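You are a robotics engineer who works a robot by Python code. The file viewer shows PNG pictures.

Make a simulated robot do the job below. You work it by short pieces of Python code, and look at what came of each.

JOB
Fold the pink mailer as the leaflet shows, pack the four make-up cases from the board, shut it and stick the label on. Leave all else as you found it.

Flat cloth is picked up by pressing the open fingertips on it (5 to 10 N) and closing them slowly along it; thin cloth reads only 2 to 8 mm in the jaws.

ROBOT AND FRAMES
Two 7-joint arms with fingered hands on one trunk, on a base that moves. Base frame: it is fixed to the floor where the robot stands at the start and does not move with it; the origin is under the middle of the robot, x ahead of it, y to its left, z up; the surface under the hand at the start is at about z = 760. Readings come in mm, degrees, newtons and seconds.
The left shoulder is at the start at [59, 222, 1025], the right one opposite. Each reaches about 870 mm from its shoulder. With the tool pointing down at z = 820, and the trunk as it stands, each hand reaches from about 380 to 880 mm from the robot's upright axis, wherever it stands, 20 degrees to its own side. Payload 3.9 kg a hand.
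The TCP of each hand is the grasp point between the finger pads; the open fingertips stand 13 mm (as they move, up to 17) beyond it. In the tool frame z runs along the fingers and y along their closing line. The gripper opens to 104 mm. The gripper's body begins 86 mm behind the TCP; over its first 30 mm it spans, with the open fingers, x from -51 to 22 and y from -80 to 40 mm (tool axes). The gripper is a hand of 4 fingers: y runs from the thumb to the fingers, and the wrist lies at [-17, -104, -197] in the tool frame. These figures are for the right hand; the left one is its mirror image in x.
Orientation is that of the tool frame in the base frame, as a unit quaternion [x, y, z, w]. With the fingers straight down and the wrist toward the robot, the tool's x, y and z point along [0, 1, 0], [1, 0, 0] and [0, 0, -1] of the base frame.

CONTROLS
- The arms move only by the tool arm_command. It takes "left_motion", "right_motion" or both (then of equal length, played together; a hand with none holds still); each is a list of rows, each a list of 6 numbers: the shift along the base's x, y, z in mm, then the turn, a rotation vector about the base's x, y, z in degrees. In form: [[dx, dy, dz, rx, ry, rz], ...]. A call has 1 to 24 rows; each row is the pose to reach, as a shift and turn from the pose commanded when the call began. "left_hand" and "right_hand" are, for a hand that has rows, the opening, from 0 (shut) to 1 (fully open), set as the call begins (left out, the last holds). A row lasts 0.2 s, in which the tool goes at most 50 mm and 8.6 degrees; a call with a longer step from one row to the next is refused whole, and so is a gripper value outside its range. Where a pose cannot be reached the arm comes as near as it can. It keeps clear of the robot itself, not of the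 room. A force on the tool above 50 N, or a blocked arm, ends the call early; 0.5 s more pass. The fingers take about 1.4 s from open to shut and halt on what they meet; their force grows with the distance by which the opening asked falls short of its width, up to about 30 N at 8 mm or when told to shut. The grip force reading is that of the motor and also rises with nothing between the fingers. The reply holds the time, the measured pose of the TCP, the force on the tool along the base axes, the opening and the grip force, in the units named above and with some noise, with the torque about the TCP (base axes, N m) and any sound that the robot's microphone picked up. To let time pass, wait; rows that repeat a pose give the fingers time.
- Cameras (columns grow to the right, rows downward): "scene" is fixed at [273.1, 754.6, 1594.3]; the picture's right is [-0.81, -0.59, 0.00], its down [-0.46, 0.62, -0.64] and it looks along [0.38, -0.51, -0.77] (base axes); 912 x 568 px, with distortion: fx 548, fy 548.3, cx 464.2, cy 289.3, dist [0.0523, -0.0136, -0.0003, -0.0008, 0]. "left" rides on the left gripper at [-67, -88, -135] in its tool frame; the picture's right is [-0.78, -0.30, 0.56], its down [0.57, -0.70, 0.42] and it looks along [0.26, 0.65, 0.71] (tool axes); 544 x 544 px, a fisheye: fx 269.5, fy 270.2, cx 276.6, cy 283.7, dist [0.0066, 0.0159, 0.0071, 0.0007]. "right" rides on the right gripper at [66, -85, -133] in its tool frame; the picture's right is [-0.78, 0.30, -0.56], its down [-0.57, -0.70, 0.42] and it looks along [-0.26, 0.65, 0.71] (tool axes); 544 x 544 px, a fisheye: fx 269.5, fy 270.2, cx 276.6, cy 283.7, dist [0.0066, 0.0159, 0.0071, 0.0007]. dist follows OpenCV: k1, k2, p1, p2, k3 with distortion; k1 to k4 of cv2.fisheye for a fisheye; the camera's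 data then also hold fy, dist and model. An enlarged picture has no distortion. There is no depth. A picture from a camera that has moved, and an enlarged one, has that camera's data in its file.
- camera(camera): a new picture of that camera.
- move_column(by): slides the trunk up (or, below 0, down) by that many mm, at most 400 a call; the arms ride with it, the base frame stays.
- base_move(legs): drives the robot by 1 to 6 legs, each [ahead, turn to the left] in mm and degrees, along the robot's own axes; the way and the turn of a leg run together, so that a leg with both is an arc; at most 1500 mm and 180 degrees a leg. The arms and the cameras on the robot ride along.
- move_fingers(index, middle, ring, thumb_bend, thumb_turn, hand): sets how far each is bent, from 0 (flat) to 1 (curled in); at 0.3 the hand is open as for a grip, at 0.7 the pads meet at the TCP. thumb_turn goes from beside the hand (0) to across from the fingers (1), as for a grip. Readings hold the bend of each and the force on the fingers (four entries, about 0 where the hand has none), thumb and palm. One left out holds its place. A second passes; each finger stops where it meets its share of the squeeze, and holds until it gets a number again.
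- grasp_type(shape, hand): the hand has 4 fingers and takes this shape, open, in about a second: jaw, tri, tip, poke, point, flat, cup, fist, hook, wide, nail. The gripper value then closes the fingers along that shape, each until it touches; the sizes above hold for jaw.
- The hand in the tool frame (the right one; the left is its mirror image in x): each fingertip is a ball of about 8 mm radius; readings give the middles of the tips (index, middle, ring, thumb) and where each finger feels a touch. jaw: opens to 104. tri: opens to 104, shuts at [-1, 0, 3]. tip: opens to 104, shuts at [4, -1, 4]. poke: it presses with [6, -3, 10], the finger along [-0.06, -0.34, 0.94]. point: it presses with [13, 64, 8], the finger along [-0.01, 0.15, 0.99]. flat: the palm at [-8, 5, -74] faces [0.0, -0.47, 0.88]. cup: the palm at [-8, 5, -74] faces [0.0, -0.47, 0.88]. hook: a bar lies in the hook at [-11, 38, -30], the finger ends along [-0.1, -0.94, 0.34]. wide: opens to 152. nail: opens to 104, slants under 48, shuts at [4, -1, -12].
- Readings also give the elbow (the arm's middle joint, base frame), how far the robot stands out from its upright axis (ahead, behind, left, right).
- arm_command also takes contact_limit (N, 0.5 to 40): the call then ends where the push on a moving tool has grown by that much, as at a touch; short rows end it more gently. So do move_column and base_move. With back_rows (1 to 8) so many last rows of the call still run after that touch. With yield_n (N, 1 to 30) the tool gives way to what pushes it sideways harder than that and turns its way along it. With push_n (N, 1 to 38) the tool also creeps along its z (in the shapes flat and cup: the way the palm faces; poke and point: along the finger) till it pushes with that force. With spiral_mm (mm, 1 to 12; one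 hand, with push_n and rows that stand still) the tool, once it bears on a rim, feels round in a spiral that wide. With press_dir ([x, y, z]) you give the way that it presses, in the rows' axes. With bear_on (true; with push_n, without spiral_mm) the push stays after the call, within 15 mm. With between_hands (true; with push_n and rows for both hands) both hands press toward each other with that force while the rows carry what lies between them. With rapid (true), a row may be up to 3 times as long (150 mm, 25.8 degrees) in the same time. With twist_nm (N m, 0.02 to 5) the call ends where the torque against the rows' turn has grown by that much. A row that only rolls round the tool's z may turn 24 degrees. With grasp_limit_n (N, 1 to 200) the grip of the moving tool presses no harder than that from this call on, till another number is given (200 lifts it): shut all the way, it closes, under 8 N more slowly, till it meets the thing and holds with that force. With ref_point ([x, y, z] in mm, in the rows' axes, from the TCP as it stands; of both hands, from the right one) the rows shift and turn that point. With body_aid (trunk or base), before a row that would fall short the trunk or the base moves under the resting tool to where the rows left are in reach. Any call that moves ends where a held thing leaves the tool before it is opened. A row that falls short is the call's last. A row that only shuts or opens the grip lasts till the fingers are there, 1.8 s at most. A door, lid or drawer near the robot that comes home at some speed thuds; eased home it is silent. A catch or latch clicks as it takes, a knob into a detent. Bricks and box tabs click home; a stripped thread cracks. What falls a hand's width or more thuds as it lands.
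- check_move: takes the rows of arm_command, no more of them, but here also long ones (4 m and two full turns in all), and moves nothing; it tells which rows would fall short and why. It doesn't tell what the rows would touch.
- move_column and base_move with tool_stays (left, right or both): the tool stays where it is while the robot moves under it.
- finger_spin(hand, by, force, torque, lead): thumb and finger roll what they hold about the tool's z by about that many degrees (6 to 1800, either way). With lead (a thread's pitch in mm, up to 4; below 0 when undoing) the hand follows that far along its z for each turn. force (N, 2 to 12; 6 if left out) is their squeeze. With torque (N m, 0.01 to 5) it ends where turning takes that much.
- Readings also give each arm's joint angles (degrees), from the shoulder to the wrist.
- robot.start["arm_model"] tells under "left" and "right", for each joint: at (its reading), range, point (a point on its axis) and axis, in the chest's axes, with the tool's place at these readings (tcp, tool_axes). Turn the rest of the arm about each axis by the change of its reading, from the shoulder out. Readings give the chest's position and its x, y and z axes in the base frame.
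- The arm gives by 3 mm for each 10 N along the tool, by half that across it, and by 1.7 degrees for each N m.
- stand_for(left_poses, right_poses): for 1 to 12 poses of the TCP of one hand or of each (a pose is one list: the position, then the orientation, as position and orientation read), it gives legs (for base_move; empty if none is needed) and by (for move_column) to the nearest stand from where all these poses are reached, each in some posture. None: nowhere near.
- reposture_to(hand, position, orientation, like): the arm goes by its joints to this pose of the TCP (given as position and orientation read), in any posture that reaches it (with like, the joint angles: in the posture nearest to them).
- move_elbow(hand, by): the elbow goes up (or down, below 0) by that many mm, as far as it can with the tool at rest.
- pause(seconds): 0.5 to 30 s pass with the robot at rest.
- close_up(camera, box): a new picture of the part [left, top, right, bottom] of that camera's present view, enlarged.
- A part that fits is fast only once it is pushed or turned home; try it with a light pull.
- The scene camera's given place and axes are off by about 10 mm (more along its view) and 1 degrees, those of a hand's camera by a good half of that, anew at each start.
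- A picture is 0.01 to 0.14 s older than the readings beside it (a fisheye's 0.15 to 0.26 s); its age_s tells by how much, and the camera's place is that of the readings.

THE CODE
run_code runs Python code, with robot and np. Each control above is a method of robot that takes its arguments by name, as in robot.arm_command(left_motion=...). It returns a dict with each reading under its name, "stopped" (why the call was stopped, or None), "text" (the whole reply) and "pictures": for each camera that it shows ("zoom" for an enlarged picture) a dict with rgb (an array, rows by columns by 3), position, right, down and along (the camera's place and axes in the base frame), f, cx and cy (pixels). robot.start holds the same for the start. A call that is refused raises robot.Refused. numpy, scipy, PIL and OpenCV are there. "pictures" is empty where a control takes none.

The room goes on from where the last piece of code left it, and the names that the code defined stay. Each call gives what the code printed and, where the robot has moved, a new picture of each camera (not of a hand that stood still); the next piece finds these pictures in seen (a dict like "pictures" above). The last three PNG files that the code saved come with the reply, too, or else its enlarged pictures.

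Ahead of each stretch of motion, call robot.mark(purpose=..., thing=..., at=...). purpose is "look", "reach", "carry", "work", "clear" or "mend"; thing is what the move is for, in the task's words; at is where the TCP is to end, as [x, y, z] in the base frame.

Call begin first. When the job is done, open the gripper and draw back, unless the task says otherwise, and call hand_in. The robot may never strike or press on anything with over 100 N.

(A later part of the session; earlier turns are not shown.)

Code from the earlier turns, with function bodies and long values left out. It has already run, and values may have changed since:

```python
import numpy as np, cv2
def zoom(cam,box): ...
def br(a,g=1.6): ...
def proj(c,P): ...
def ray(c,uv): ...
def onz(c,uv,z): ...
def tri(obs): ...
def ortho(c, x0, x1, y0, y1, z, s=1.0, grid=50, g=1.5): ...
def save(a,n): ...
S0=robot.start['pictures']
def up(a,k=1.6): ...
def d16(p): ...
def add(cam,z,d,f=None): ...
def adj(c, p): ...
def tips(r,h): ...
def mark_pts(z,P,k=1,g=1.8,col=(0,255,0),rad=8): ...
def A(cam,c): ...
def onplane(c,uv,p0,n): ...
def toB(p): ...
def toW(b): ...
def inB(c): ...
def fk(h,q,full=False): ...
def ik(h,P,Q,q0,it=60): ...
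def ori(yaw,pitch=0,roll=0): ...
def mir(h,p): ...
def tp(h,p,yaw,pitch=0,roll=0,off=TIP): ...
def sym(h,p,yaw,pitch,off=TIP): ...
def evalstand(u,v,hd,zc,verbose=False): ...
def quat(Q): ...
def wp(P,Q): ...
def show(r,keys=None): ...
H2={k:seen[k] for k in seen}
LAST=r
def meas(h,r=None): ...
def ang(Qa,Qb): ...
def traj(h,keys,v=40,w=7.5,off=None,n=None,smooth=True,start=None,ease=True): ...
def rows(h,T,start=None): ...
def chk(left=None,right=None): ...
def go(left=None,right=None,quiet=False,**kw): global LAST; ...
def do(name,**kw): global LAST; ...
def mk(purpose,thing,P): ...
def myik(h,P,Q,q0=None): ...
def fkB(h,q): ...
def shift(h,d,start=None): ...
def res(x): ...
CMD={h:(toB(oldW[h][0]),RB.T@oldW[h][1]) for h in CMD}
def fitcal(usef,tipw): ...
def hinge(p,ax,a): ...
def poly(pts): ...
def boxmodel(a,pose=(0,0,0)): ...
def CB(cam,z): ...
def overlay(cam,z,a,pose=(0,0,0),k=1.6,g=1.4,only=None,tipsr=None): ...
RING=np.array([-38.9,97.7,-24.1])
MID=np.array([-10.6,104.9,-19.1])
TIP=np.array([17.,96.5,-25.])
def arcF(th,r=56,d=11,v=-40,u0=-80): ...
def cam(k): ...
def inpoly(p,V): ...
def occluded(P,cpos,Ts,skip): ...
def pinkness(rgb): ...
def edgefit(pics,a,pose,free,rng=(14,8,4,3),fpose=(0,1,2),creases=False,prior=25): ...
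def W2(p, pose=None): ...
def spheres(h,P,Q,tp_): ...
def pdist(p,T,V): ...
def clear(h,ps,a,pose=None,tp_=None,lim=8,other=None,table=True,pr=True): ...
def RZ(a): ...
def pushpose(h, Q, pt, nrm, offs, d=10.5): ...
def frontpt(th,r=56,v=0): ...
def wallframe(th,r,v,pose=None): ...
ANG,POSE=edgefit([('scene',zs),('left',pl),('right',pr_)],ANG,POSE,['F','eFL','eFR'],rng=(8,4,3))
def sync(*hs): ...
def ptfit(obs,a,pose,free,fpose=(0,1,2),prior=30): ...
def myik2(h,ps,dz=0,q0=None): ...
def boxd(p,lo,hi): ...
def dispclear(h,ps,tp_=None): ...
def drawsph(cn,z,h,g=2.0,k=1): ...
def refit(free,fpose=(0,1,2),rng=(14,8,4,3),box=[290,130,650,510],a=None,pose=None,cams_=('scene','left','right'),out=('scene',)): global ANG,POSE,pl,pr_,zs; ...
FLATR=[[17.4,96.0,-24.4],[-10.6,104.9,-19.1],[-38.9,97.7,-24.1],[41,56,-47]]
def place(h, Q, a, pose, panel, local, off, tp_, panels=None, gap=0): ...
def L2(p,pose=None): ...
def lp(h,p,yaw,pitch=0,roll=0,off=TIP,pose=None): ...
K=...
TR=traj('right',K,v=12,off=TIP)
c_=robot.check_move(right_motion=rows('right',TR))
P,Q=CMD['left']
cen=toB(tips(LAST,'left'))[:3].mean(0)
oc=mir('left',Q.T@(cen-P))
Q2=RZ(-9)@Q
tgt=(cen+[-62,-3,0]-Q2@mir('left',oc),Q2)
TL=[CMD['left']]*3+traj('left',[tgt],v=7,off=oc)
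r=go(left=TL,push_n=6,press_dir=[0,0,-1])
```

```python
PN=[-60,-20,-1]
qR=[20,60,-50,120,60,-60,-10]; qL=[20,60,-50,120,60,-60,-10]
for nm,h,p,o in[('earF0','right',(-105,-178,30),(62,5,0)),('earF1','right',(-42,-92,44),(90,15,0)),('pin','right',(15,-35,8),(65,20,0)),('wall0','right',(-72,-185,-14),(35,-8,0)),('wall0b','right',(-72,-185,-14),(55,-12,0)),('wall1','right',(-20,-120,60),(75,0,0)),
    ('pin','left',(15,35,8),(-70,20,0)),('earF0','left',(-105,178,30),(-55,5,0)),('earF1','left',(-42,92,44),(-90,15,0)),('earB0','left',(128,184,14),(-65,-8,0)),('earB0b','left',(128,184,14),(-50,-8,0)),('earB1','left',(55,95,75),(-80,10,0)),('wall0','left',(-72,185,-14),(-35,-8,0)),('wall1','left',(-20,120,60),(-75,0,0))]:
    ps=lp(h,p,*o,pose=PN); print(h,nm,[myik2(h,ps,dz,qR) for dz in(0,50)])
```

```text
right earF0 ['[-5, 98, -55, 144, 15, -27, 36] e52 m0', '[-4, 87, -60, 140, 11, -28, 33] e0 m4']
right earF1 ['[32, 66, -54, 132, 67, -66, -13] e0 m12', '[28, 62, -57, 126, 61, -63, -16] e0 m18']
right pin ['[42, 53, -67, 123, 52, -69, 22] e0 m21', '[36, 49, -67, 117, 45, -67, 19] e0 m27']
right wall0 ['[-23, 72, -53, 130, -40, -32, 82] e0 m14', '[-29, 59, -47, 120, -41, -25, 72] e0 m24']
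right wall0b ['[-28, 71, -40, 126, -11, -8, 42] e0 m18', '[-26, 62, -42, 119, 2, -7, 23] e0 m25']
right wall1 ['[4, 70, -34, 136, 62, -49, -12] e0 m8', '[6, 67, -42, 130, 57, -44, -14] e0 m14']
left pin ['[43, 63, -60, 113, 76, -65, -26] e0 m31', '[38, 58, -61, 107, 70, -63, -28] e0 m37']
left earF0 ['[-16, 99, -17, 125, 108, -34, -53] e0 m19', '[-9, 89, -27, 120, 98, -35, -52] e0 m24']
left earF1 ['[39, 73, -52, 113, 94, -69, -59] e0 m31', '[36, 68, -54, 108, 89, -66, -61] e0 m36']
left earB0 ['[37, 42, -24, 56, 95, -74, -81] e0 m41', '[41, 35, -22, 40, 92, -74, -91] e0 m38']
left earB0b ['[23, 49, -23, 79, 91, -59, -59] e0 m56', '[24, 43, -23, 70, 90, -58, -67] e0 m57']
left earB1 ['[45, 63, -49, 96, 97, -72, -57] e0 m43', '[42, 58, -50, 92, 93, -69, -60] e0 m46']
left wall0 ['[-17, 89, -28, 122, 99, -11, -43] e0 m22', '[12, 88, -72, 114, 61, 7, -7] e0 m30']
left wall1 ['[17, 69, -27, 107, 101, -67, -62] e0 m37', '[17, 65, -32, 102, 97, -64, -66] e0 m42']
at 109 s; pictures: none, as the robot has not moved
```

```python
mk('reach','front right ear of the pink mailer',[-200,-290,40])
r=do('move_column',by=60,tool_stays='right'); sync(); show(r)
LT=[list(x) for x in r['left_fingertips']]
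def panelpt(a,pose,panel,local):
    T=boxmodel(a,pose)[1][panel]; return (T@np.array([local[0],local[1],-2,1.]))[:3],-T[:3,2]
def tipsoff(h,tp_): return [mir(h,x) for x in tp_[:3]]
def pushP(h,o,a,pose,panel,local,tp_,d=9):
    return pushpose(h,ori(o[0]+pose[2],o[1],o[2]),*panelpt(a,pose,panel,local),tipsoff(h,tp_),d)
PINL=lp('left',(22,30,8),-68,20,0,MID); print(myik2('left',PINL)); clear('left',PINL,ANG,tp_=LT,lim=20,table=False); print([L2(PINL[0]+PINL[1]@x).round(0) for x in LT])
PINL2=(PINL[0]+[-9,0,0],PINL[1]); PN=[POSE[0]-9,POSE[1],POSE[2]]
A0=dict(F=68,B=34,lid=-2,eBR=57)
KE=[]; SE=[]
for F,e,hh,o in[(68,-12,30,(50,0,0)),(80,8,30,(52,2,0)),(84,30,32,(58,5,0)),(78,55,32,(66,8,0)),(72,80,32,(76,12,0)),(68,105,32,(86,15,0)),(64,122,32,(92,16,0)),(62,135,32,(96,16,0))]:
    a=dict(A0,F=F,eFR=e); ps=pushP('right',o,a,PN,'eFR',(-80-hh,-176),FLATR); KE.append(ps); SE.append(a)
    print(F,e,myik2('right',ps,0,qR),[L2(ps[0]+ps[1]@np.array(x),PN).round(0).astype(int).tolist() for x in FLATR[:3]],end=''); clear('right',ps,a,PN,tp_=FLATR,lim=6,other=spheres('left',*PINL2,LT))
```

```text
left tcpB [-127.   -73.2   55.9] idx [ -44.8 -108.8   55.4] F [ 0.7  0.1 -0.2] w 162.5 ff [0.0, 0.1, 0.0, 0.0, 0.0, 0.1] q [21, 37, -65, 125, 12, -80, 54]
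right tcpB [ 142.8 -306.9   -9.2] idx [ 140.3 -214.6   30.6] F [0.  0.  0.4] w 95.9 ff [0.0, 0.1, 0.0, 0.0, 0.0, 0.1] q [54, 45, -70, 44, 136, -58, -89]
t 111.0 stopped None chest [2.9, 329.4, 1218.7] []
[39, 61, -65, 112, 68, -60, -22] e0 m32
   mtip-base:-1 itip-base:1 rtip-base:5 mdp-base:11 idp-base:13 rdp-base:16
[array([-8., 37., 10.]), array([22., 29.,  8.]), array([41., 56., 13.]), array([-131.,   95.,  125.])]
68 -12 [-14, 73, -69, 135, -29, -36, 62] e0 m9 [[-156, -138, 19], [-129, -149, 14], [-112, -173, 19]]   rtip-eFR:0 rdp-eFR:2 rmp-eFR:5
80 8 [-9, 77, -67, 138, -17, -36, 55] e0 m6 [[-133, -144, 29], [-106, -155, 23], [-88, -177, 29]]   rtip-eFR:0 rdp-eFR:6
84 30 [-5, 79, -62, 140, 4, -37, 38] e0 m4 [[-111, -148, 34], [-83, -156, 28], [-63, -177, 34]]   rtip-eFR:0
78 55 [-3, 76, -50, 140, 31, -43, 12] e0 m4 [[-87, -149, 43], [-58, -153, 36], [-35, -171, 42]]   mtip-eFR:0 rtip-eFR:1
72 80 [5, 69, -45, 137, 49, -56, -6] e0 m7 [[-65, -141, 51], [-36, -140, 44], [-10, -153, 51]]   mtip-eFR:0 itip-eFR:6
68 105 [20, 66, -52, 131, 58, -62, -14] e0 m13 [[-52, -118, 54], [-24, -113, 46], [4, -121, 53]]   itip-eFR:1 mtip-eFR:2 idp-eFR:5
64 122 [28, 63, -57, 128, 62, -63, -18] e0 m16 [[-53, -102, 54], [-25, -94, 46], [4, -99, 53]]   itip-eFR:0 mtip-eFR:5
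62 135 [31, 61, -60, 126, 63, -64, -21] e0 m18 [[-57, -90, 51], [-30, -80, 44], [-1, -82, 50]]   itip-eFR:1
at 111 s; pictures: scene, left
```

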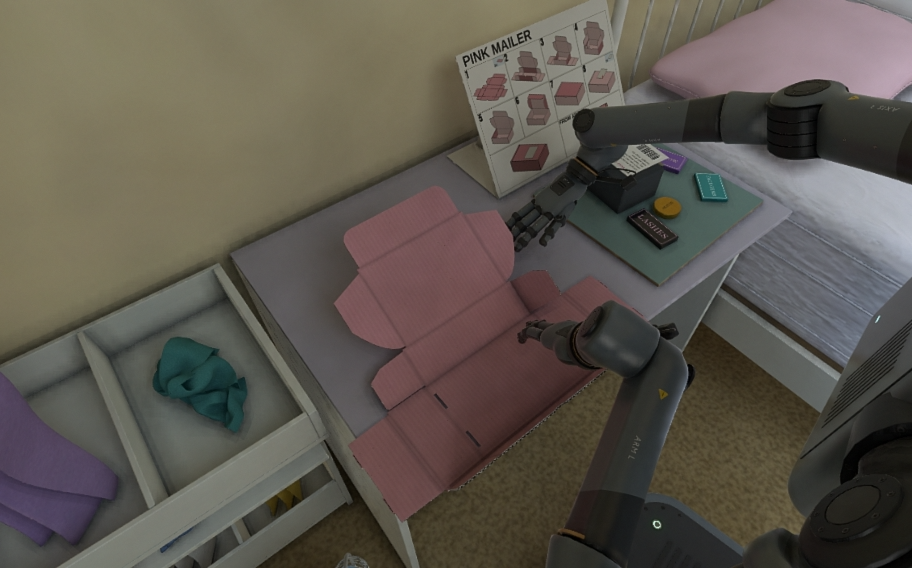

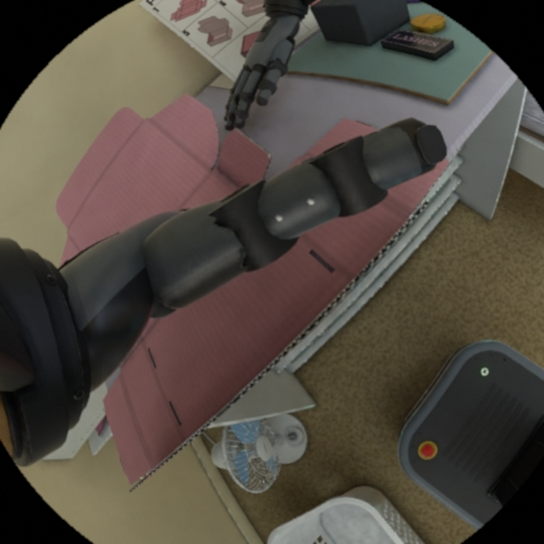

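```python
PINL=lp('left',(22,30,8),-68,13,0,MID); print([L2(PINL[0]+PINL[1]@x).round(0) for x in LT])
KE=[]; SE=[]
for F,e,hh,o in[(68,-14,32,(56,-12,0)),(80,8,30,(60,-11,0)),(84,30,32,(68,-9,0)),(78,55,32,(76,-5,0)),(72,80,32,(84,2,0)),(68,105,32,(90,10,0)),(64,122,32,(94,13,0)),(62,135,32,(97,14,0))]:
    a=dict(A0,F=F,eFR=e); ps=pushP('right',o,a,PN,'eFR',(-80-hh,-176),FLATR); KE.append(ps); SE.append(a)
    print(F,e,myik2('right',ps,0,qR),end=''); clear('right',ps,a,PN,tp_=FLATR,lim=6)
def scan(h,T,a,pose=None,tp_=None,lim=8,step=1,other=None):
    for i in range(0,len(T),step):
        o=clear(h,T[i],a,pose,tp_=tp_,lim=lim,pr=False,other=other(i) if other else None)
        if o: print(i,' '.join('%s-%s:%.0f'%(v[0],k[1],v[1]) for k,v in sorted(o.items(),key=lambda e:e[1][1])[:5]))
TR=traj('right',[tp('right',(140,-265,55),78,-5,0,RING),tp('right',(-60,-292,55),68,-8,0,RING),tp('right',(-182,-262,32),58,-12,0,RING),(KE[0][0]+[-8,-2,0],KE[0][1])],v=42,off=RING)
TL=traj('left',[lp('left',(25,-20,50),-35,12,0,MID),(PINL[0]+[0,0,10],PINL[1])],v=30,off=MID)
print(len(TL),len(TR)); scan('right',TR,A0,PN,FLATR,lim=12); print('L'); scan('left',TL,A0,POSE,LT,lim=12); print(min(dispclear('right',p) for p in TR))
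c_=chk(left=TL,right=TR+traj('right',KE,v=14,off=MID,start=TR[-1]))
```

```text
[array([-8., 38.,  8.]), array([22., 29.,  8.]), array([41., 57., 11.]), array([-136.,  108.,  110.])]
68 -14 [-37, 60, -44, 124, -36, -9, 50] e0 m20   rtip-eFR:1 rdp-eFR:2
80 8 [-29, 69, -47, 126, -22, -9, 44] e0 m18   rtip-eFR:0
84 30 [-14, 78, -54, 130, 7, -10, 22] e0 m14   rtip-eFR:0
78 55 [-3, 80, -52, 134, 50, -21, -13] e0 m10   rtip-eFR:1 mtip-eFR:4
72 80 [2, 72, -42, 132, 64, -43, -27] e0 m12   mtip-eFR:0
68 105 [17, 66, -49, 129, 64, -57, -24] e0 m15   mtip-eFR:0 itip-eFR:2
64 122 [25, 63, -55, 127, 64, -61, -23] e0 m17   itip-eFR:0 mtip-eFR:4
62 135 [30, 61, -58, 125, 65, -62, -24] e0 m19   itip-eFR:1
9 14
L
8 itip-base:9 mtip-base:9 itip-table:11 mtip-table:11
(30, 'ring')
check: every row is in reach
left fingertips at the last pose, as now bent (base frame): [[481.0, 380.0, 781.0], [509.0, 363.0, 781.0], [534.0, 385.0, 785.0], [375.0, 480.0, 883.0]]
right fingertips at the last pose, as now bent (base frame): [[393.0, 271.0, 815.0], [422.0, 276.0, 808.0], [449.0, 264.0, 813.0], [365.0, 241.0, 846.0]]
at 111 s; pictures: scene
```

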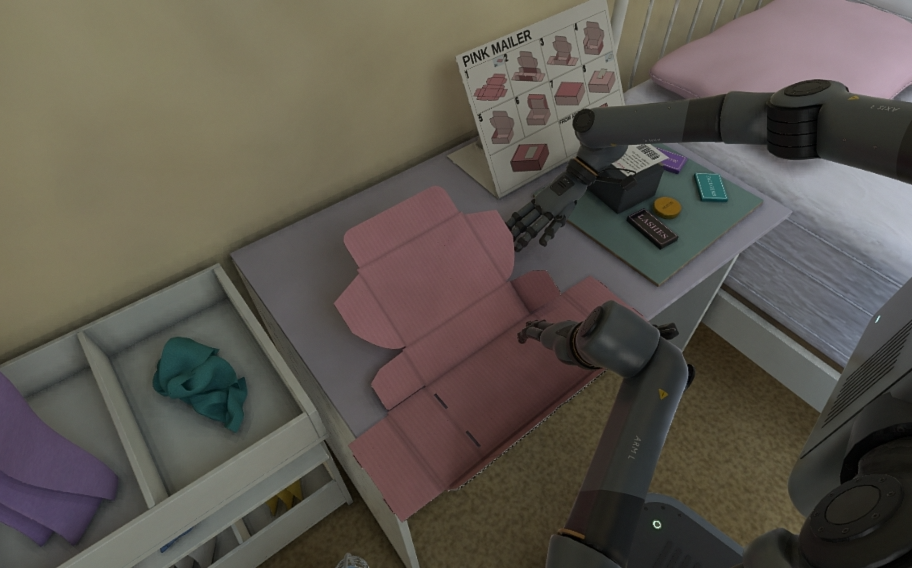

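```python
def earkeys(h,pose,panel,spec,tp_,base):
    s=1 if h=='left' else -1; e_=-1 if 'F' in panel else 1; K=[]
    for w_,e,hh,a_,o in spec:
        a=dict(base); a['F' if e_<0 else 'B']=w_; a[panel]=e
        K.append(pushP(h,o,a,pose,panel,(e_*(80+hh),s*(120+a_)),tp_))
    return K
SPF=[(68,-14,32,56,(54,-5,0)),(80,8,30,56,(58,-5,0)),(84,30,32,56,(66,-4,0)),(78,55,32,56,(76,-1,0)),(72,80,32,56,(84,4,0)),(68,105,32,56,(90,10,0)),(64,122,32,56,(94,13,0)),(62,135,32,56,(97,14,0))]
KE=earkeys('right',PN,'eFR',SPF,FLATR,A0)
TR=traj('right',[tp('right',(140,-265,55),78,-5,0,RING),tp('right',(-60,-292,55),68,-4,0,RING),tp('right',(-182,-262,32),56,-5,0,RING),(KE[0][0]+[-8,-2,0],KE[0][1])],v=42,off=RING)
mk('reach','front right ear of the pink mailer',TR[-1][0])
r=go(left=TL,right=TR)
mk('work','hold the base of the pink mailer down',PINL[0]+[-9,0,0])
r=go(left=traj('left',[(PINL[0]+[0,0,-2],PINL[1])],v=6,ease=False),quiet=True)
r=go(left=[CMD['left']]*2+traj('left',[shift('left',[-11,0,0])],v=4,ease=False),push_n=6,press_dir=[0,0,-1],quiet=True)
r=go(left=[CMD['left']]*3,push_n=15,press_dir=[0,0,-1],bear_on=True)
refit(['F','B','lid','eBR'],pose=PN,box=[290,130,650,530],out=('left',))
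```

```text
left tcpB [-77.3 104.5  23.2] idx [-58.7  17.   17.7] F [-0.3  0.3  0.3] w 162.6 ff [0.0, 0.0, 0.0, 0.0, 0.0, 0.0] q [34, 62, -60, 112, 72, -54, -28]
right tcpB [-273.2 -245.6  -11.2] idx [-231.1 -160.5   22. ] F [0.  0.6 0.3] w 95.9 ff [0.0, 0.1, 0.0, 0.1, 0.0, 0.0] q [54, 72, -121, 142, 153, 48, -88]
t 115.2 stopped None chest [1.4, 328.7, 1220.9] ["left joints allow a turn about the tool's z of: [170.0, -160.0]", "right joints allow a turn about the tool's z of: [160.0, -170.0]"]
left tcpB [-86.8 103.    6.7] idx [-68.1  13.5   5.3] F [-0.   2.9 12.1] w 163.2 ff [8.1, 3.7, 0.2, 0.1, 0.0, 0.0] q [31, 62, -60, 111, 72, -50, -30]
right tcpB [-272.4 -244.8  -11.3] idx [-230.4 -159.7   21.9] F [0.6 0.7 0. ] w 95.9 ff [0.0, 0.0, 0.1, 0.0, 0.0, 0.1] q [54, 72, -121, 142, 153, 48, -88]
t 118.7 stopped None chest [1.1, 328.7, 1222.1] ["left joints allow a turn about the tool's z of: [170.0, -170.0]"]
fit n 749 med 0.46 pose [-55.5 -21.3  -0.7] {'F': (np.float64(69.1), 0.1), 'B': (np.float64(32.7), 0.2), 'lid': (np.float64(-2.3), 0.3), 'eBR': (np.float64(56.4), 0.3)}
at 119 s; pictures: scene, right, left, a.png
```

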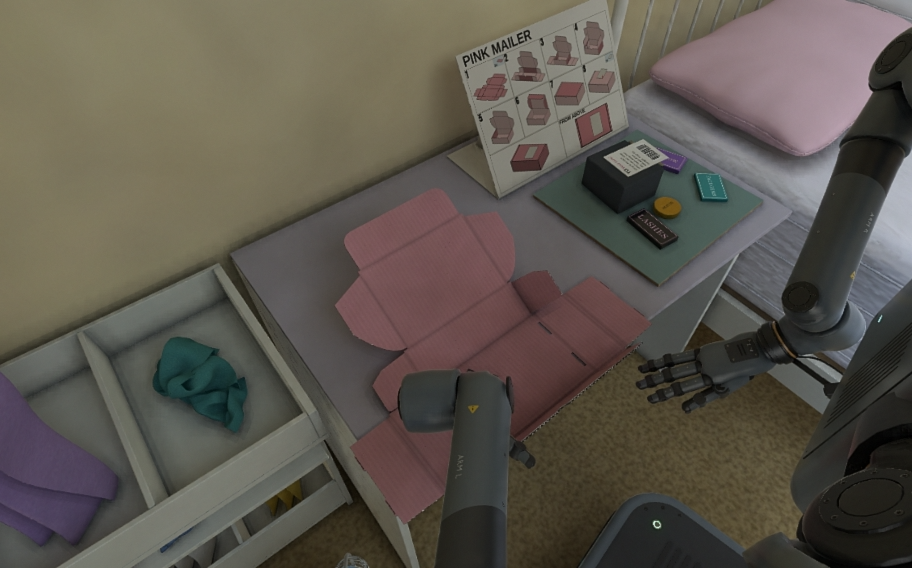

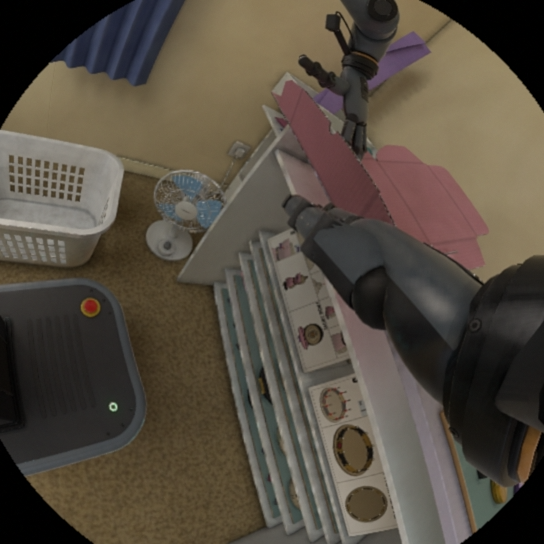

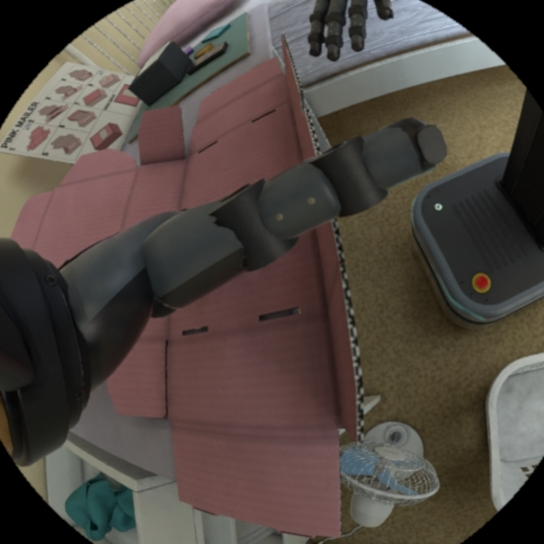

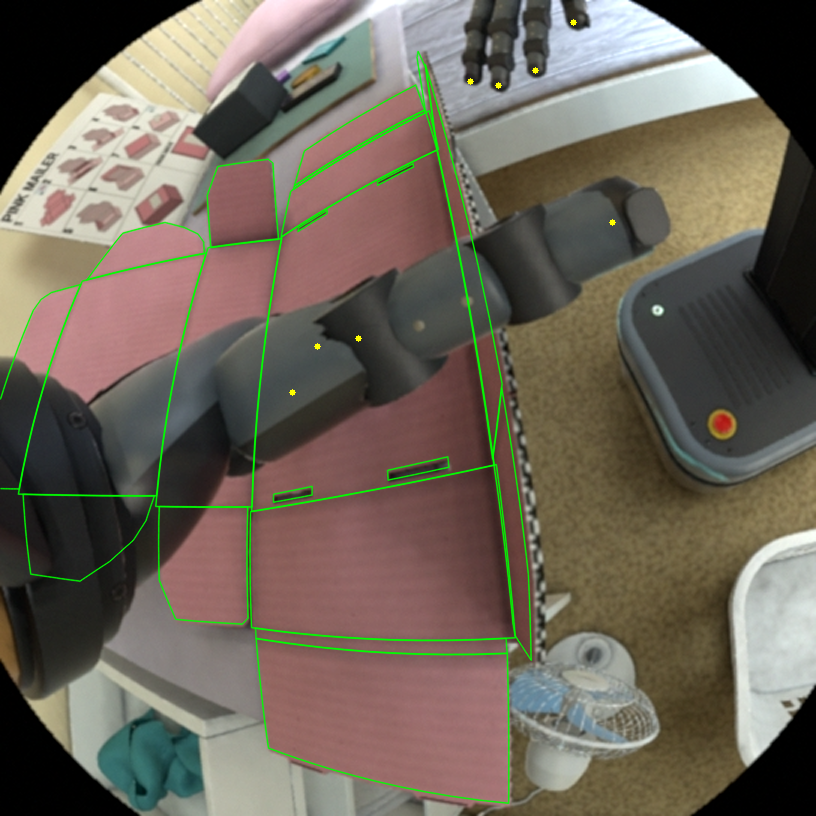

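```python
sync('right')
KE=earkeys('right',POSE,'eFR',SPF,FLATR,A0)
TR=traj('right',KE,v=13,w=6,off=MID); c_=robot.check_move(right_motion=rows('right',TR)); print(len(TR),c_['text'][:300])
if 'every row' in c_['text']:
    r=go(left=[CMD['left']]*2,push_n=22,press_dir=[0,0,-1],bear_on=True,quiet=True)
    mk('work','front right ear of the pink mailer',TR[-1][0])
    r=go(right=TR+[TR[-1]])
    refit(['F','B','eBR','eFR'],a=dict(eFR=125,F=64),box=[290,130,650,530],out=('scene','left'))
```

```text
20 every row is in reach
right fingertips at the last pose, as now bent (base frame): [[397.0, 268.0, 815.0], [426.0, 273.0, 807.0], [452.0, 261.0, 812.0], [369.0, 238.0, 846.0]]
left tcpB [-87.2 104.5   1.3] idx [-68.9  12.4   5.2] F [-2.6  6.5 20.3] w 163.8 ff [13.3, 5.2, 2.5, 0.1, 0.0, 0.0] q [30, 63, -60, 110, 73, -48, -32]
right tcpB [ -87.  -208.3   52.3] idx [-115.5 -111.8   53.9] F [-0.1 -0.7  0.2] w 0.1 ff [0.9, 0.1, 0.0, 0.1, 0.1, 0.0] q [114, 38, -144, 118, 152, -2, -60]
t 125.0 stopped None chest [0.8, 329.2, 1220.5] ["right joints allow a turn about the tool's z of: [10.0, -190.0]"]
fit n 758 med 0.7 pose [-55.  -21.9  -0.6] {'F': (np.float64(67.6), 0.2), 'B': (np.float64(32.3), 0.0), 'eBR': (np.float64(56.6), 0.3), 'eFR': (np.float64(139.9), 0.3)}
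at 125 s; pictures: scene, right, left, a.png, b.png
```

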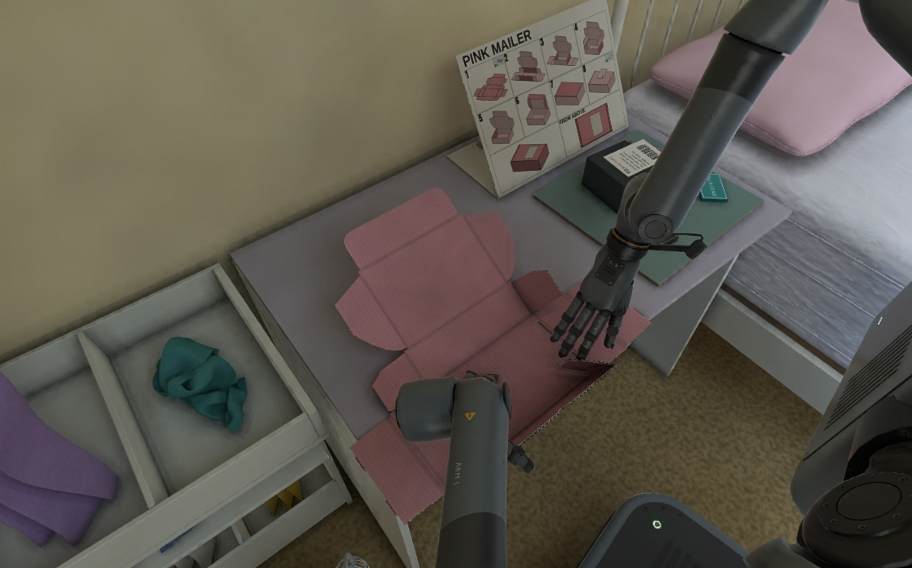

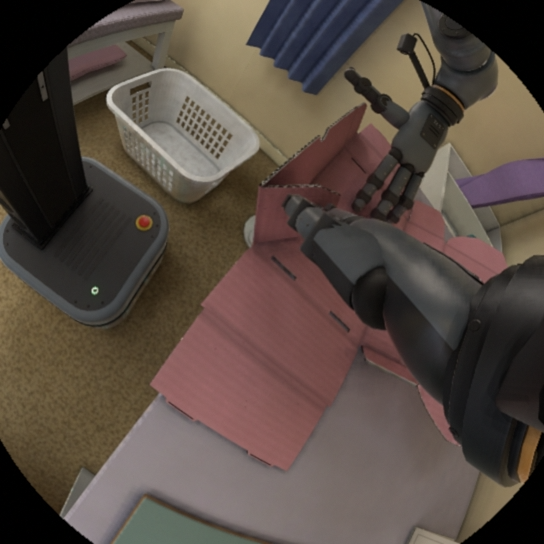

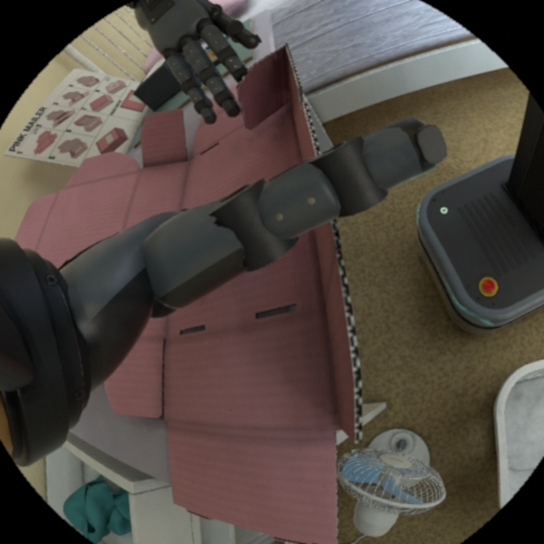

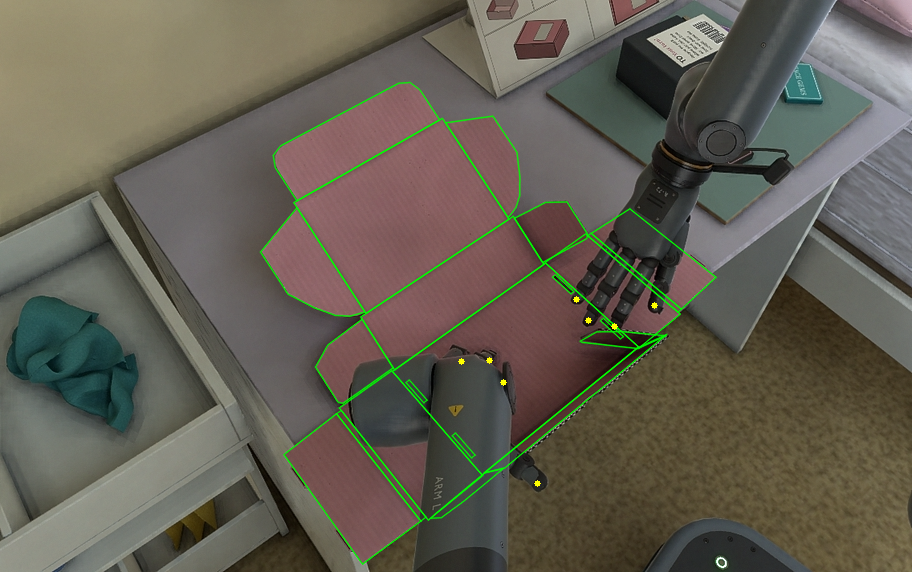

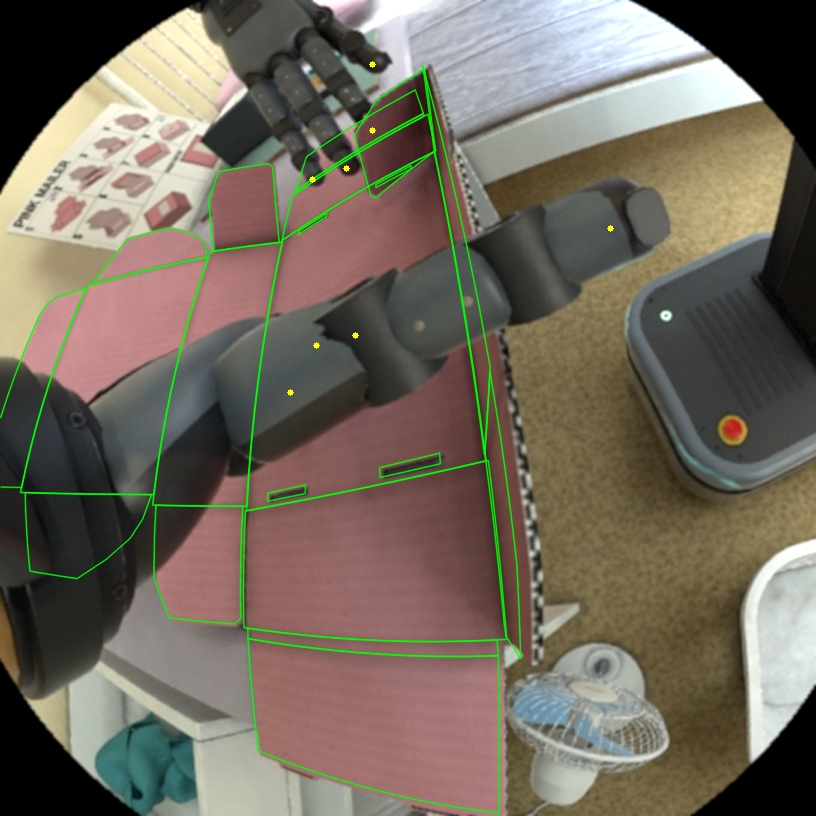

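```python
print('shelf',tri([(CB('scene',S0['scene']),(219,264)),(CB('right',H2['right']),(227,173)),(CB('left',H2['left']),(335,159))]),'elbow',toB(LAST['right_elbow']).round(0))
A0=dict(F=68,B=32.5,lid=-2,eBR=57,eFR=74)
RT=[mir('left',x).tolist() for x in LT[:3]]+[FLATR[3]]
PINR=lp('right',(22,2,8),68,12,0,MID); print(myik2('right',PINR)); clear('right',PINR,A0,tp_=RT,lim=20,table=False)
LI=mir('left',LT[0]); LM=mir('left',LT[1])
def pushF(h,o,a,pose,panel,local,offs,d=9): return pushpose(h,ori(o[0]+pose[2],o[1],o[2]),*panelpt(a,pose,panel,local),offs,d)
KEB=[lp('left',(122,212,10.5),-60,-6,0,LI),lp('left',(121,186,10.5),-60,-6,0,LI)]; SEB=[A0,A0]
for B,e,hh,aa,o,offs in[(46,12,38,62,(-61,-6,0),[LI]),(54,24,36,61,(-63,-5,0),[LI]),(38,48,36,59,(-66,-3,0),[LI]),(33,75,34,57,(-70,0,0),[LI]),(32,100,30,56,(-73,4,0),[LI,LM]),(30,120,36,55,(-76,8,0),[LI,LM]),(28,140,38,55,(-78,12,0),[LI,LM])]:
    a=dict(A0,B=B,eBL=e); KEB.append(pushF('left',o,a,POSE,'eBL',(80+hh,120+aa),offs)); SEB.append(a)
for ps,a in zip(KEB,SEB):
    print(a['B'],a.get('eBL'),myik2('left',ps),[L2(ps[0]+ps[1]@np.array(x)).round(0).astype(int).tolist() for x in LT[:3]],end=''); clear('left',ps,a,tp_=LT,lim=6,other=spheres('right',*PINR,RT))
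```

```text
shelf (array([506.03316812, 244.07028409,   3.12027516]), [1.2108782219318088, 0.695659353246115, 1.3702494549458168]) elbow [-125. -360.  599.]
[118, 4, -147, 110, 157, 21, -10] e21 m0
   itip-base:-1 mtip-base:-1 rtip-base:2 idp-base:10 mdp-base:10 rdp-base:14
32.5 None [36, 39, -24, 49, 92, -69, -83] e0 m46 [[122, 212, 10], [153, 209, 17], [167, 239, 14]]   itip-table:4
32.5 None [33, 40, -26, 57, 92, -66, -78] e0 m49 [[121, 186, 10], [152, 183, 17], [166, 213, 14]]   idp-eBL:-7 itip-eBL:3 itip-table:4 mdip-eBL:6
46 12 [29, 45, -27, 67, 94, -66, -74] e0 m49 [[105, 183, 29], [135, 179, 35], [150, 209, 32]]   idp-eBL:-7 itip-eBL:0
54 24 [28, 48, -28, 72, 95, -66, -72] e0 m49 [[89, 180, 38], [119, 175, 44], [135, 204, 41]]   idip-eBL:-7 itip-eBL:1 imp-eBL:5
38 48 [30, 51, -32, 75, 96, -67, -70] e0 m48 [[86, 167, 51], [116, 161, 56], [133, 189, 54]]   idip-eBL:-2 itip-eBL:0 mtip-eBL:5 mdp-eBL:6
33 75 [33, 53, -37, 80, 96, -67, -67] e0 m48 [[80, 145, 62], [110, 136, 67], [129, 163, 66]]   mtip-eBL:-5 itip-eBL:0 mdp-eBL:1 idp-eBL:4
32 100 [32, 59, -43, 90, 95, -64, -62] e0 m51 [[47, 131, 61], [76, 121, 64], [97, 147, 64]]   mtip-eBL:0
30 120 [39, 58, -49, 90, 93, -65, -59] e0 m50 [[56, 114, 61], [85, 102, 63], [107, 126, 65]]   mtip-eBL:0
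28 140 [44, 56, -55, 89, 90, -66, -56] e0 m49 [[65, 98, 55], [93, 85, 56], [116, 108, 59]]   mtip-eBL:1
at 125 s; pictures: none, as the robot has not moved
```

```python
KEB=KEB[:5]; SEB=SEB[:5]
for B,e,hh,aa,o,offs in[(33,75,28,58,(-70,0,0),[LI]),(32,100,54,54,(-73,4,0),[LM]),(30,120,50,55,(-76,8,0),[LM]),(28,142,46,55,(-78,12,0),[LM])]:
    a=dict(A0,B=B,eBL=e); ps=pushF('left',o,a,POSE,'eBL',(80+hh,120+aa),offs); KEB.append(ps); SEB.append(a)
    print([L2(ps[0]+ps[1]@np.array(x)).round(0).astype(int).tolist() for x in LT[:3]],end=''); clear('left',ps,a,tp_=LT,lim=6,other=spheres('right',*PINR,RT))
TR=traj('right',[lp('right',(-25,-92,56),94,14,0,TIP),lp('right',(-8,-55,48),82,13,0,TIP),(PINR[0]+[0,0,12],PINR[1])],v=22,off=TIP)
print(len(TR)); c_=chk(right=TR)
for q0 in([40,55,-60,115,60,-65,0],): print(myik2('right',PINR,0,q0),myik2('right',CMD['right'],0,q0))
```

```text
[[74, 145, 59], [104, 136, 64], [123, 163, 63]]   mtip-eBL:-5 itip-eBL:1 mdp-eBL:1 idp-eBL:4
[[67, 132, 71], [97, 121, 75], [117, 147, 75]]   mtip-eBL:0
[[68, 114, 68], [97, 102, 70], [119, 126, 72]]   mtip-eBL:1
[[72, 97, 58], [101, 83, 58], [124, 107, 61]]   mtip-eBL:0
8
check: every row is in reach
right fingertips at the last pose, as now bent (base frame): [[470.0, 347.0, 790.0], [498.0, 337.0, 782.0], [512.0, 312.0, 786.0], [430.0, 333.0, 820.0]]
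[31, 44, -67, 115, 38, -59, 16] e0 m29 [34, 62, -62, 124, 66, -59, -24] e0 m20
at 125 s; pictures: scene
```

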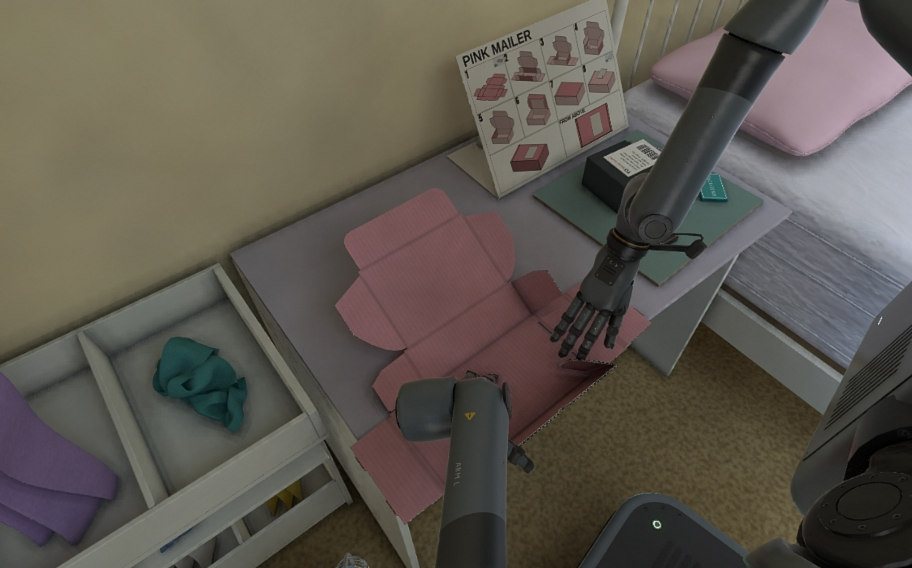

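```python
sync('left')
TR=traj('right',[lp('right',(-25,-92,56),94,14,0,TIP),lp('right',(-10,-65,50),84,13,0,TIP)],v=16,off=TIP)
TL=[CMD['left']]*3+traj('left',[shift('left',[0,6,34]),lp('left',(40,90,75),-64,6,0,MID)],v=28,off=MID)
mk('clear','front right ear of the pink mailer',TR[-1][0])
r=go(left=TL,right=TR); sync()
print(toB(r['right_elbow']).round(0))
refit(['F','B','eBR','eFR'],a=dict(eFR=74,F=68),rng=(22,14,8,4,3),box=[290,130,650,530],out=('scene',))
```

```text
OFF left 9.9 3.9
left tcpB [-72.  158.6  57.4] idx [-45.8  67.4  59.7] F [ 0.4  0.4 -0.8] w 163.7 ff [0.1, 0.1, 0.0, 0.0, 0.0, 0.0] q [32, 71, -53, 112, 84, -53, -35]
right tcpB [ -61.  -188.8   47.1] idx [-66.  -87.5  50.6] F [-0.2 -0.3  0. ] w 0.1 ff [0.0, 0.1, 0.0, 0.1, 0.4, 0.0] q [114, 34, -144, 114, 157, 2, -50]
t 127.7 stopped None chest [1.9, 329.7, 1219.6] ["left joints allow a turn about the tool's z of: [160.0, -170.0]", "right joints allow a turn about the tool's z of: [10.0, -190.0]"]
[-121. -336.  595.]
fit n 774 med 0.54 pose [-55.9 -17.9  -1. ] {'F': (np.float64(67.7), 0.1), 'B': (np.float64(32.7), 0.0), 'eBR': (np.float64(57.5), 0.3), 'eFR': (np.float64(110.6), 0.3)}
at 128 s; pictures: scene, right, left, a.png
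```

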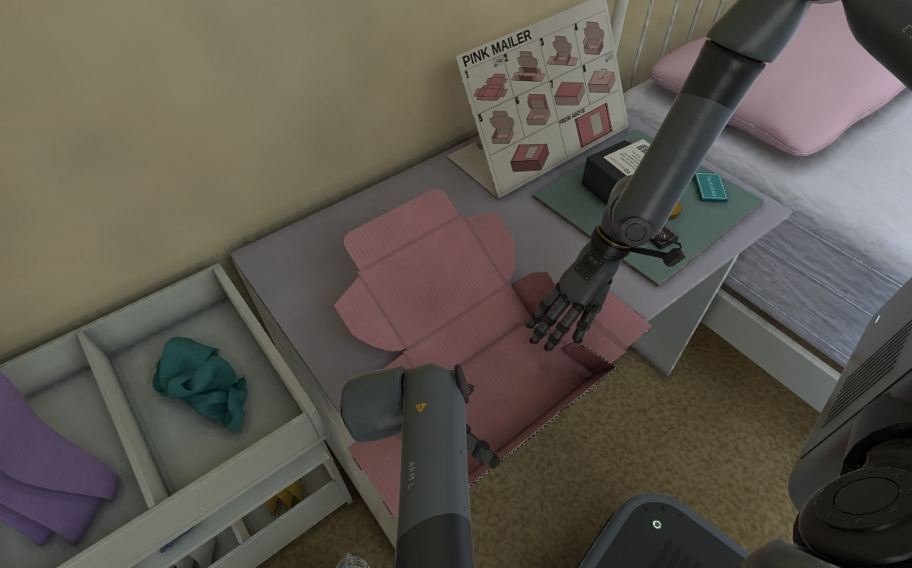

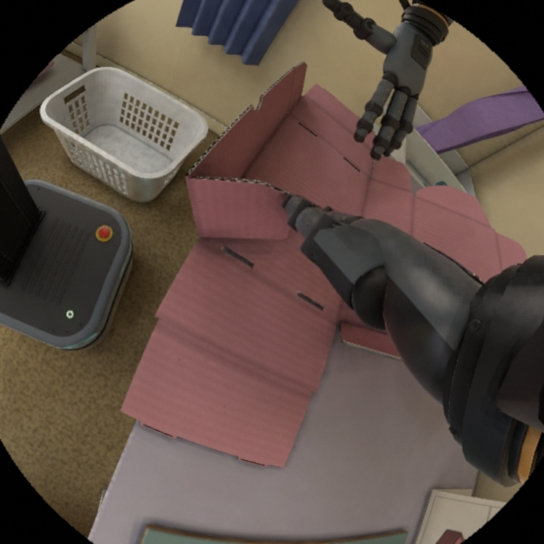

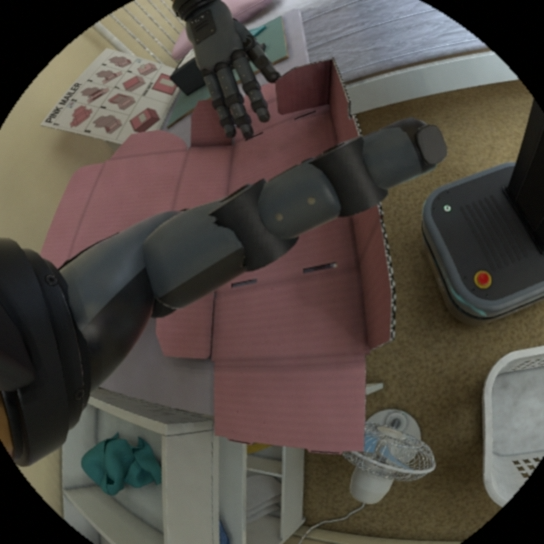

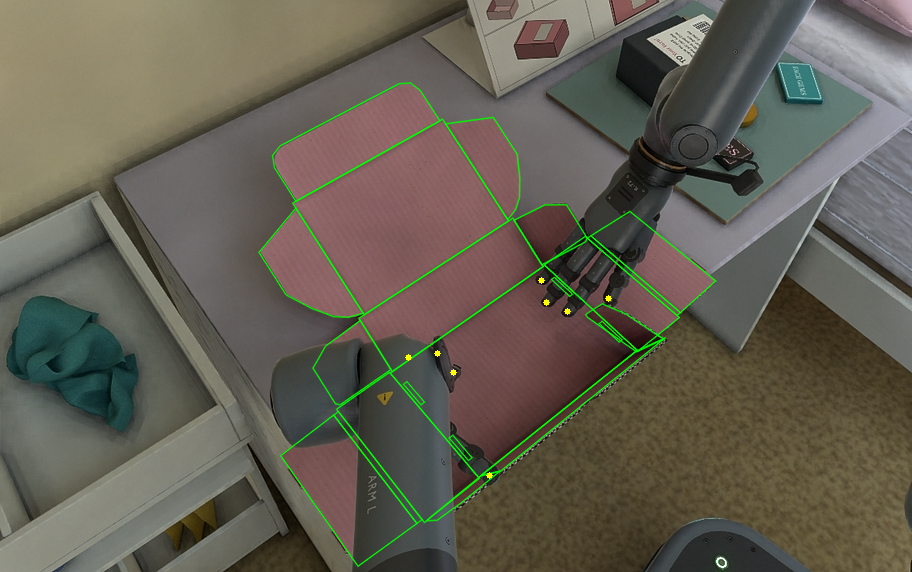

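```python
LT=[list(x) for x in LAST['left_fingertips']]; LI=mir('left',LT[0]); LM=mir('left',LT[1])
TR=traj('right',[lp('right',(14,-66,56),84,13,0,TIP),lp('right',(12,-35,40),76,12,0,TIP)],v=14,off=TIP)
K0=lp('left',(122,212,10.5),-60,-6,0,LI)
TL=traj('left',[lp('left',(70,170,70),-62,0,0,LI),lp('left',(105,222,40),-60,-5,0,LI),K0],v=32,off=LI)
scan('left',TL,A0,None,LT,lim=12); chk(left=TL,right=TR)
mk('reach','rear left ear of the pink mailer',K0[0])
r=go(left=TL,right=TR)
r=do('move_elbow',hand='right',by=-220); show(r); print(toB(r['right_elbow']).round(0))
r=do('move_fingers',index=0.06,ring=0.06,hand='right'); print(r['right_fingertips'],r['right_bend'])
```

```text
7 rtip-table:4 itip-table:4 mtip-table:6 idp-table:12 itip-eBL:12
check: every row is in reach
left fingertips at the last pose, as now bent (base frame): [[650.0, 518.0, 773.0], [680.0, 511.0, 775.0], [701.0, 535.0, 772.0], [525.0, 634.0, 829.0]]
right fingertips at the last pose, as now bent (base frame): [[479.0, 309.0, 804.0], [507.0, 302.0, 796.0], [525.0, 278.0, 799.0], [440.0, 289.0, 833.0]]
left tcpB [ 40.4 278.4 -17.7] idx [ 70.6 192.6   9.6] F [0.3 1.1 0.1] w 163.7 ff [0.1, 0.0, 0.1, 0.0, 0.0, 0.0] q [42, 44, -40, 44, 109, -65, -88]
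right tcpB [ -55.5 -152.8   36.9] idx [-45.9 -51.9  42.7] F [ 0.4 -0.4  0.2] w 0.1 ff [0.0, 0.0, 0.0, 0.0, 0.1, 0.0] q [115, 24, -145, 112, 153, 10, -31]
t 129.8 stopped None chest [1.8, 329.9, 1219.6] ["left joints allow a turn about the tool's z of: [10.0, -40.0]", "right joints allow a turn about the tool's z of: [0.0, -190.0]"]
left tcpB [ 40.3 278.6 -17.9] idx [ 70.8 192.9   9.2] F [ 0.  -0.2 -0.1] w 163.7 ff [0.2, 0.0, 0.0, 0.0, 0.0, 0.0] q [42, 44, -40, 44, 108, -65, -87]
right tcpB [ -55.4 -152.8   36.8] idx [-45.8 -51.9  42.6] F [-1.4  0.8  0.1] w 0.1 ff [0.0, 0.0, 0.0, 0.0, 0.1, 0.0] q [115, 24, -145, 112, 153, 10, -31]
t 130.2 stopped None chest [2.0, 329.7, 1219.6] ['right hand out of reach, approached as far as the arm can: row 1']
[-124. -285.  590.]
[[16.3, 89.8, -16.9], [-11.2, 107.0, -19.3], [-37.4, 92.7, -19.2], [40.6, 55.8, -46.5]] [0.05, 0.0, 0.02, 0.7, 0.0]
at 131 s; pictures: scene, right, left
```

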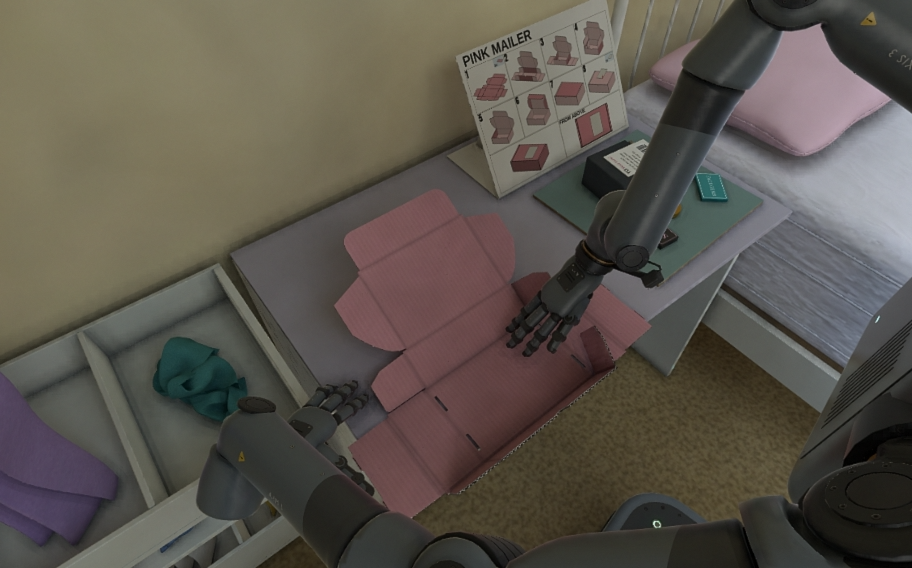

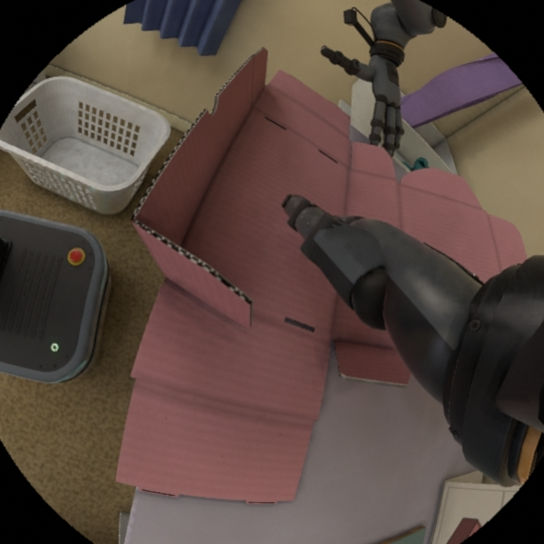

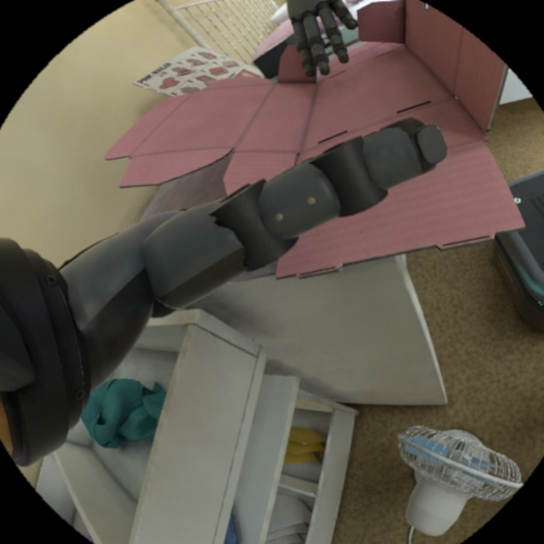

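```python
sync('right'); RT=[list(x) for x in LAST['right_fingertips']]
PINR=lp('right',(26,-4,7),73,11,0,MID); print([L2(PINR[0]+PINR[1]@np.array(x)).round(0) for x in RT])
TR=traj('right',[(PINR[0]+[0,0,9],PINR[1])],v=16,off=MID,ease=False); TR+=traj('right',[PINR],v=5,start=TR[-1],ease=False); c_=robot.check_move(right_motion=rows('right',TR+[shift('right',[0,0,-10],PINR)])); print(c_['text'][:200])
mk('work','hold the base of the pink mailer down',PINR[0])
r=go(right=TR,quiet=True)
r=go(right=[CMD['right']]*4,push_n=20,press_dir=[0,0,-1],bear_on=True)
refit(['F','B','eBR','eFR'],a=dict(eFR=76,F=68),rng=(22,14,8,4,3),box=[290,130,650,530],out=('scene',))
```

```text
[array([ -4., -11.,   8.]), array([27., -2.,  7.]), array([ 48., -23.,   9.]), array([-36., -30.,  43.])]
every row is in reach
right fingertips at the last pose, as now bent (base frame): [[471.0, 334.0, 760.0], [503.0, 334.0, 759.0], [519.0, 309.0, 761.0], [435.0, 324.0, 796.0]]
left tcpB [ 39.1 278.3 -17.2] idx [ 69.6 192.6   9.9] F [-0.4  0.7  0. ] w 163.7 ff [0.1, 0.0, 0.0, 0.1, 0.1, 0.0] q [42, 44, -40, 44, 109, -65, -88]
right tcpB [ -71.9 -118.4    0.4] idx [-59.2 -26.    5.5] F [-1.7 -2.7 15.2] w 36.2 ff [9.6, 4.8, 0.0, 0.0, 0.1, 0.0] q [111, 15, -145, 108, 158, 18, -29]
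t 133.7 stopped None chest [1.1, 328.4, 1220.9] ["right joints allow a turn about the tool's z of: [0.0, -190.0]"]
fit n 796 med 0.68 pose [-56.  -17.2  -1.2] {'F': (np.float64(68.2), 0.2), 'B': (np.float64(32.6), 0.0), 'eBR': (np.float64(57.6), 0.3), 'eFR': (np.float64(71.9), 0.3)}
at 134 s; pictures: scene, right, a.png
```

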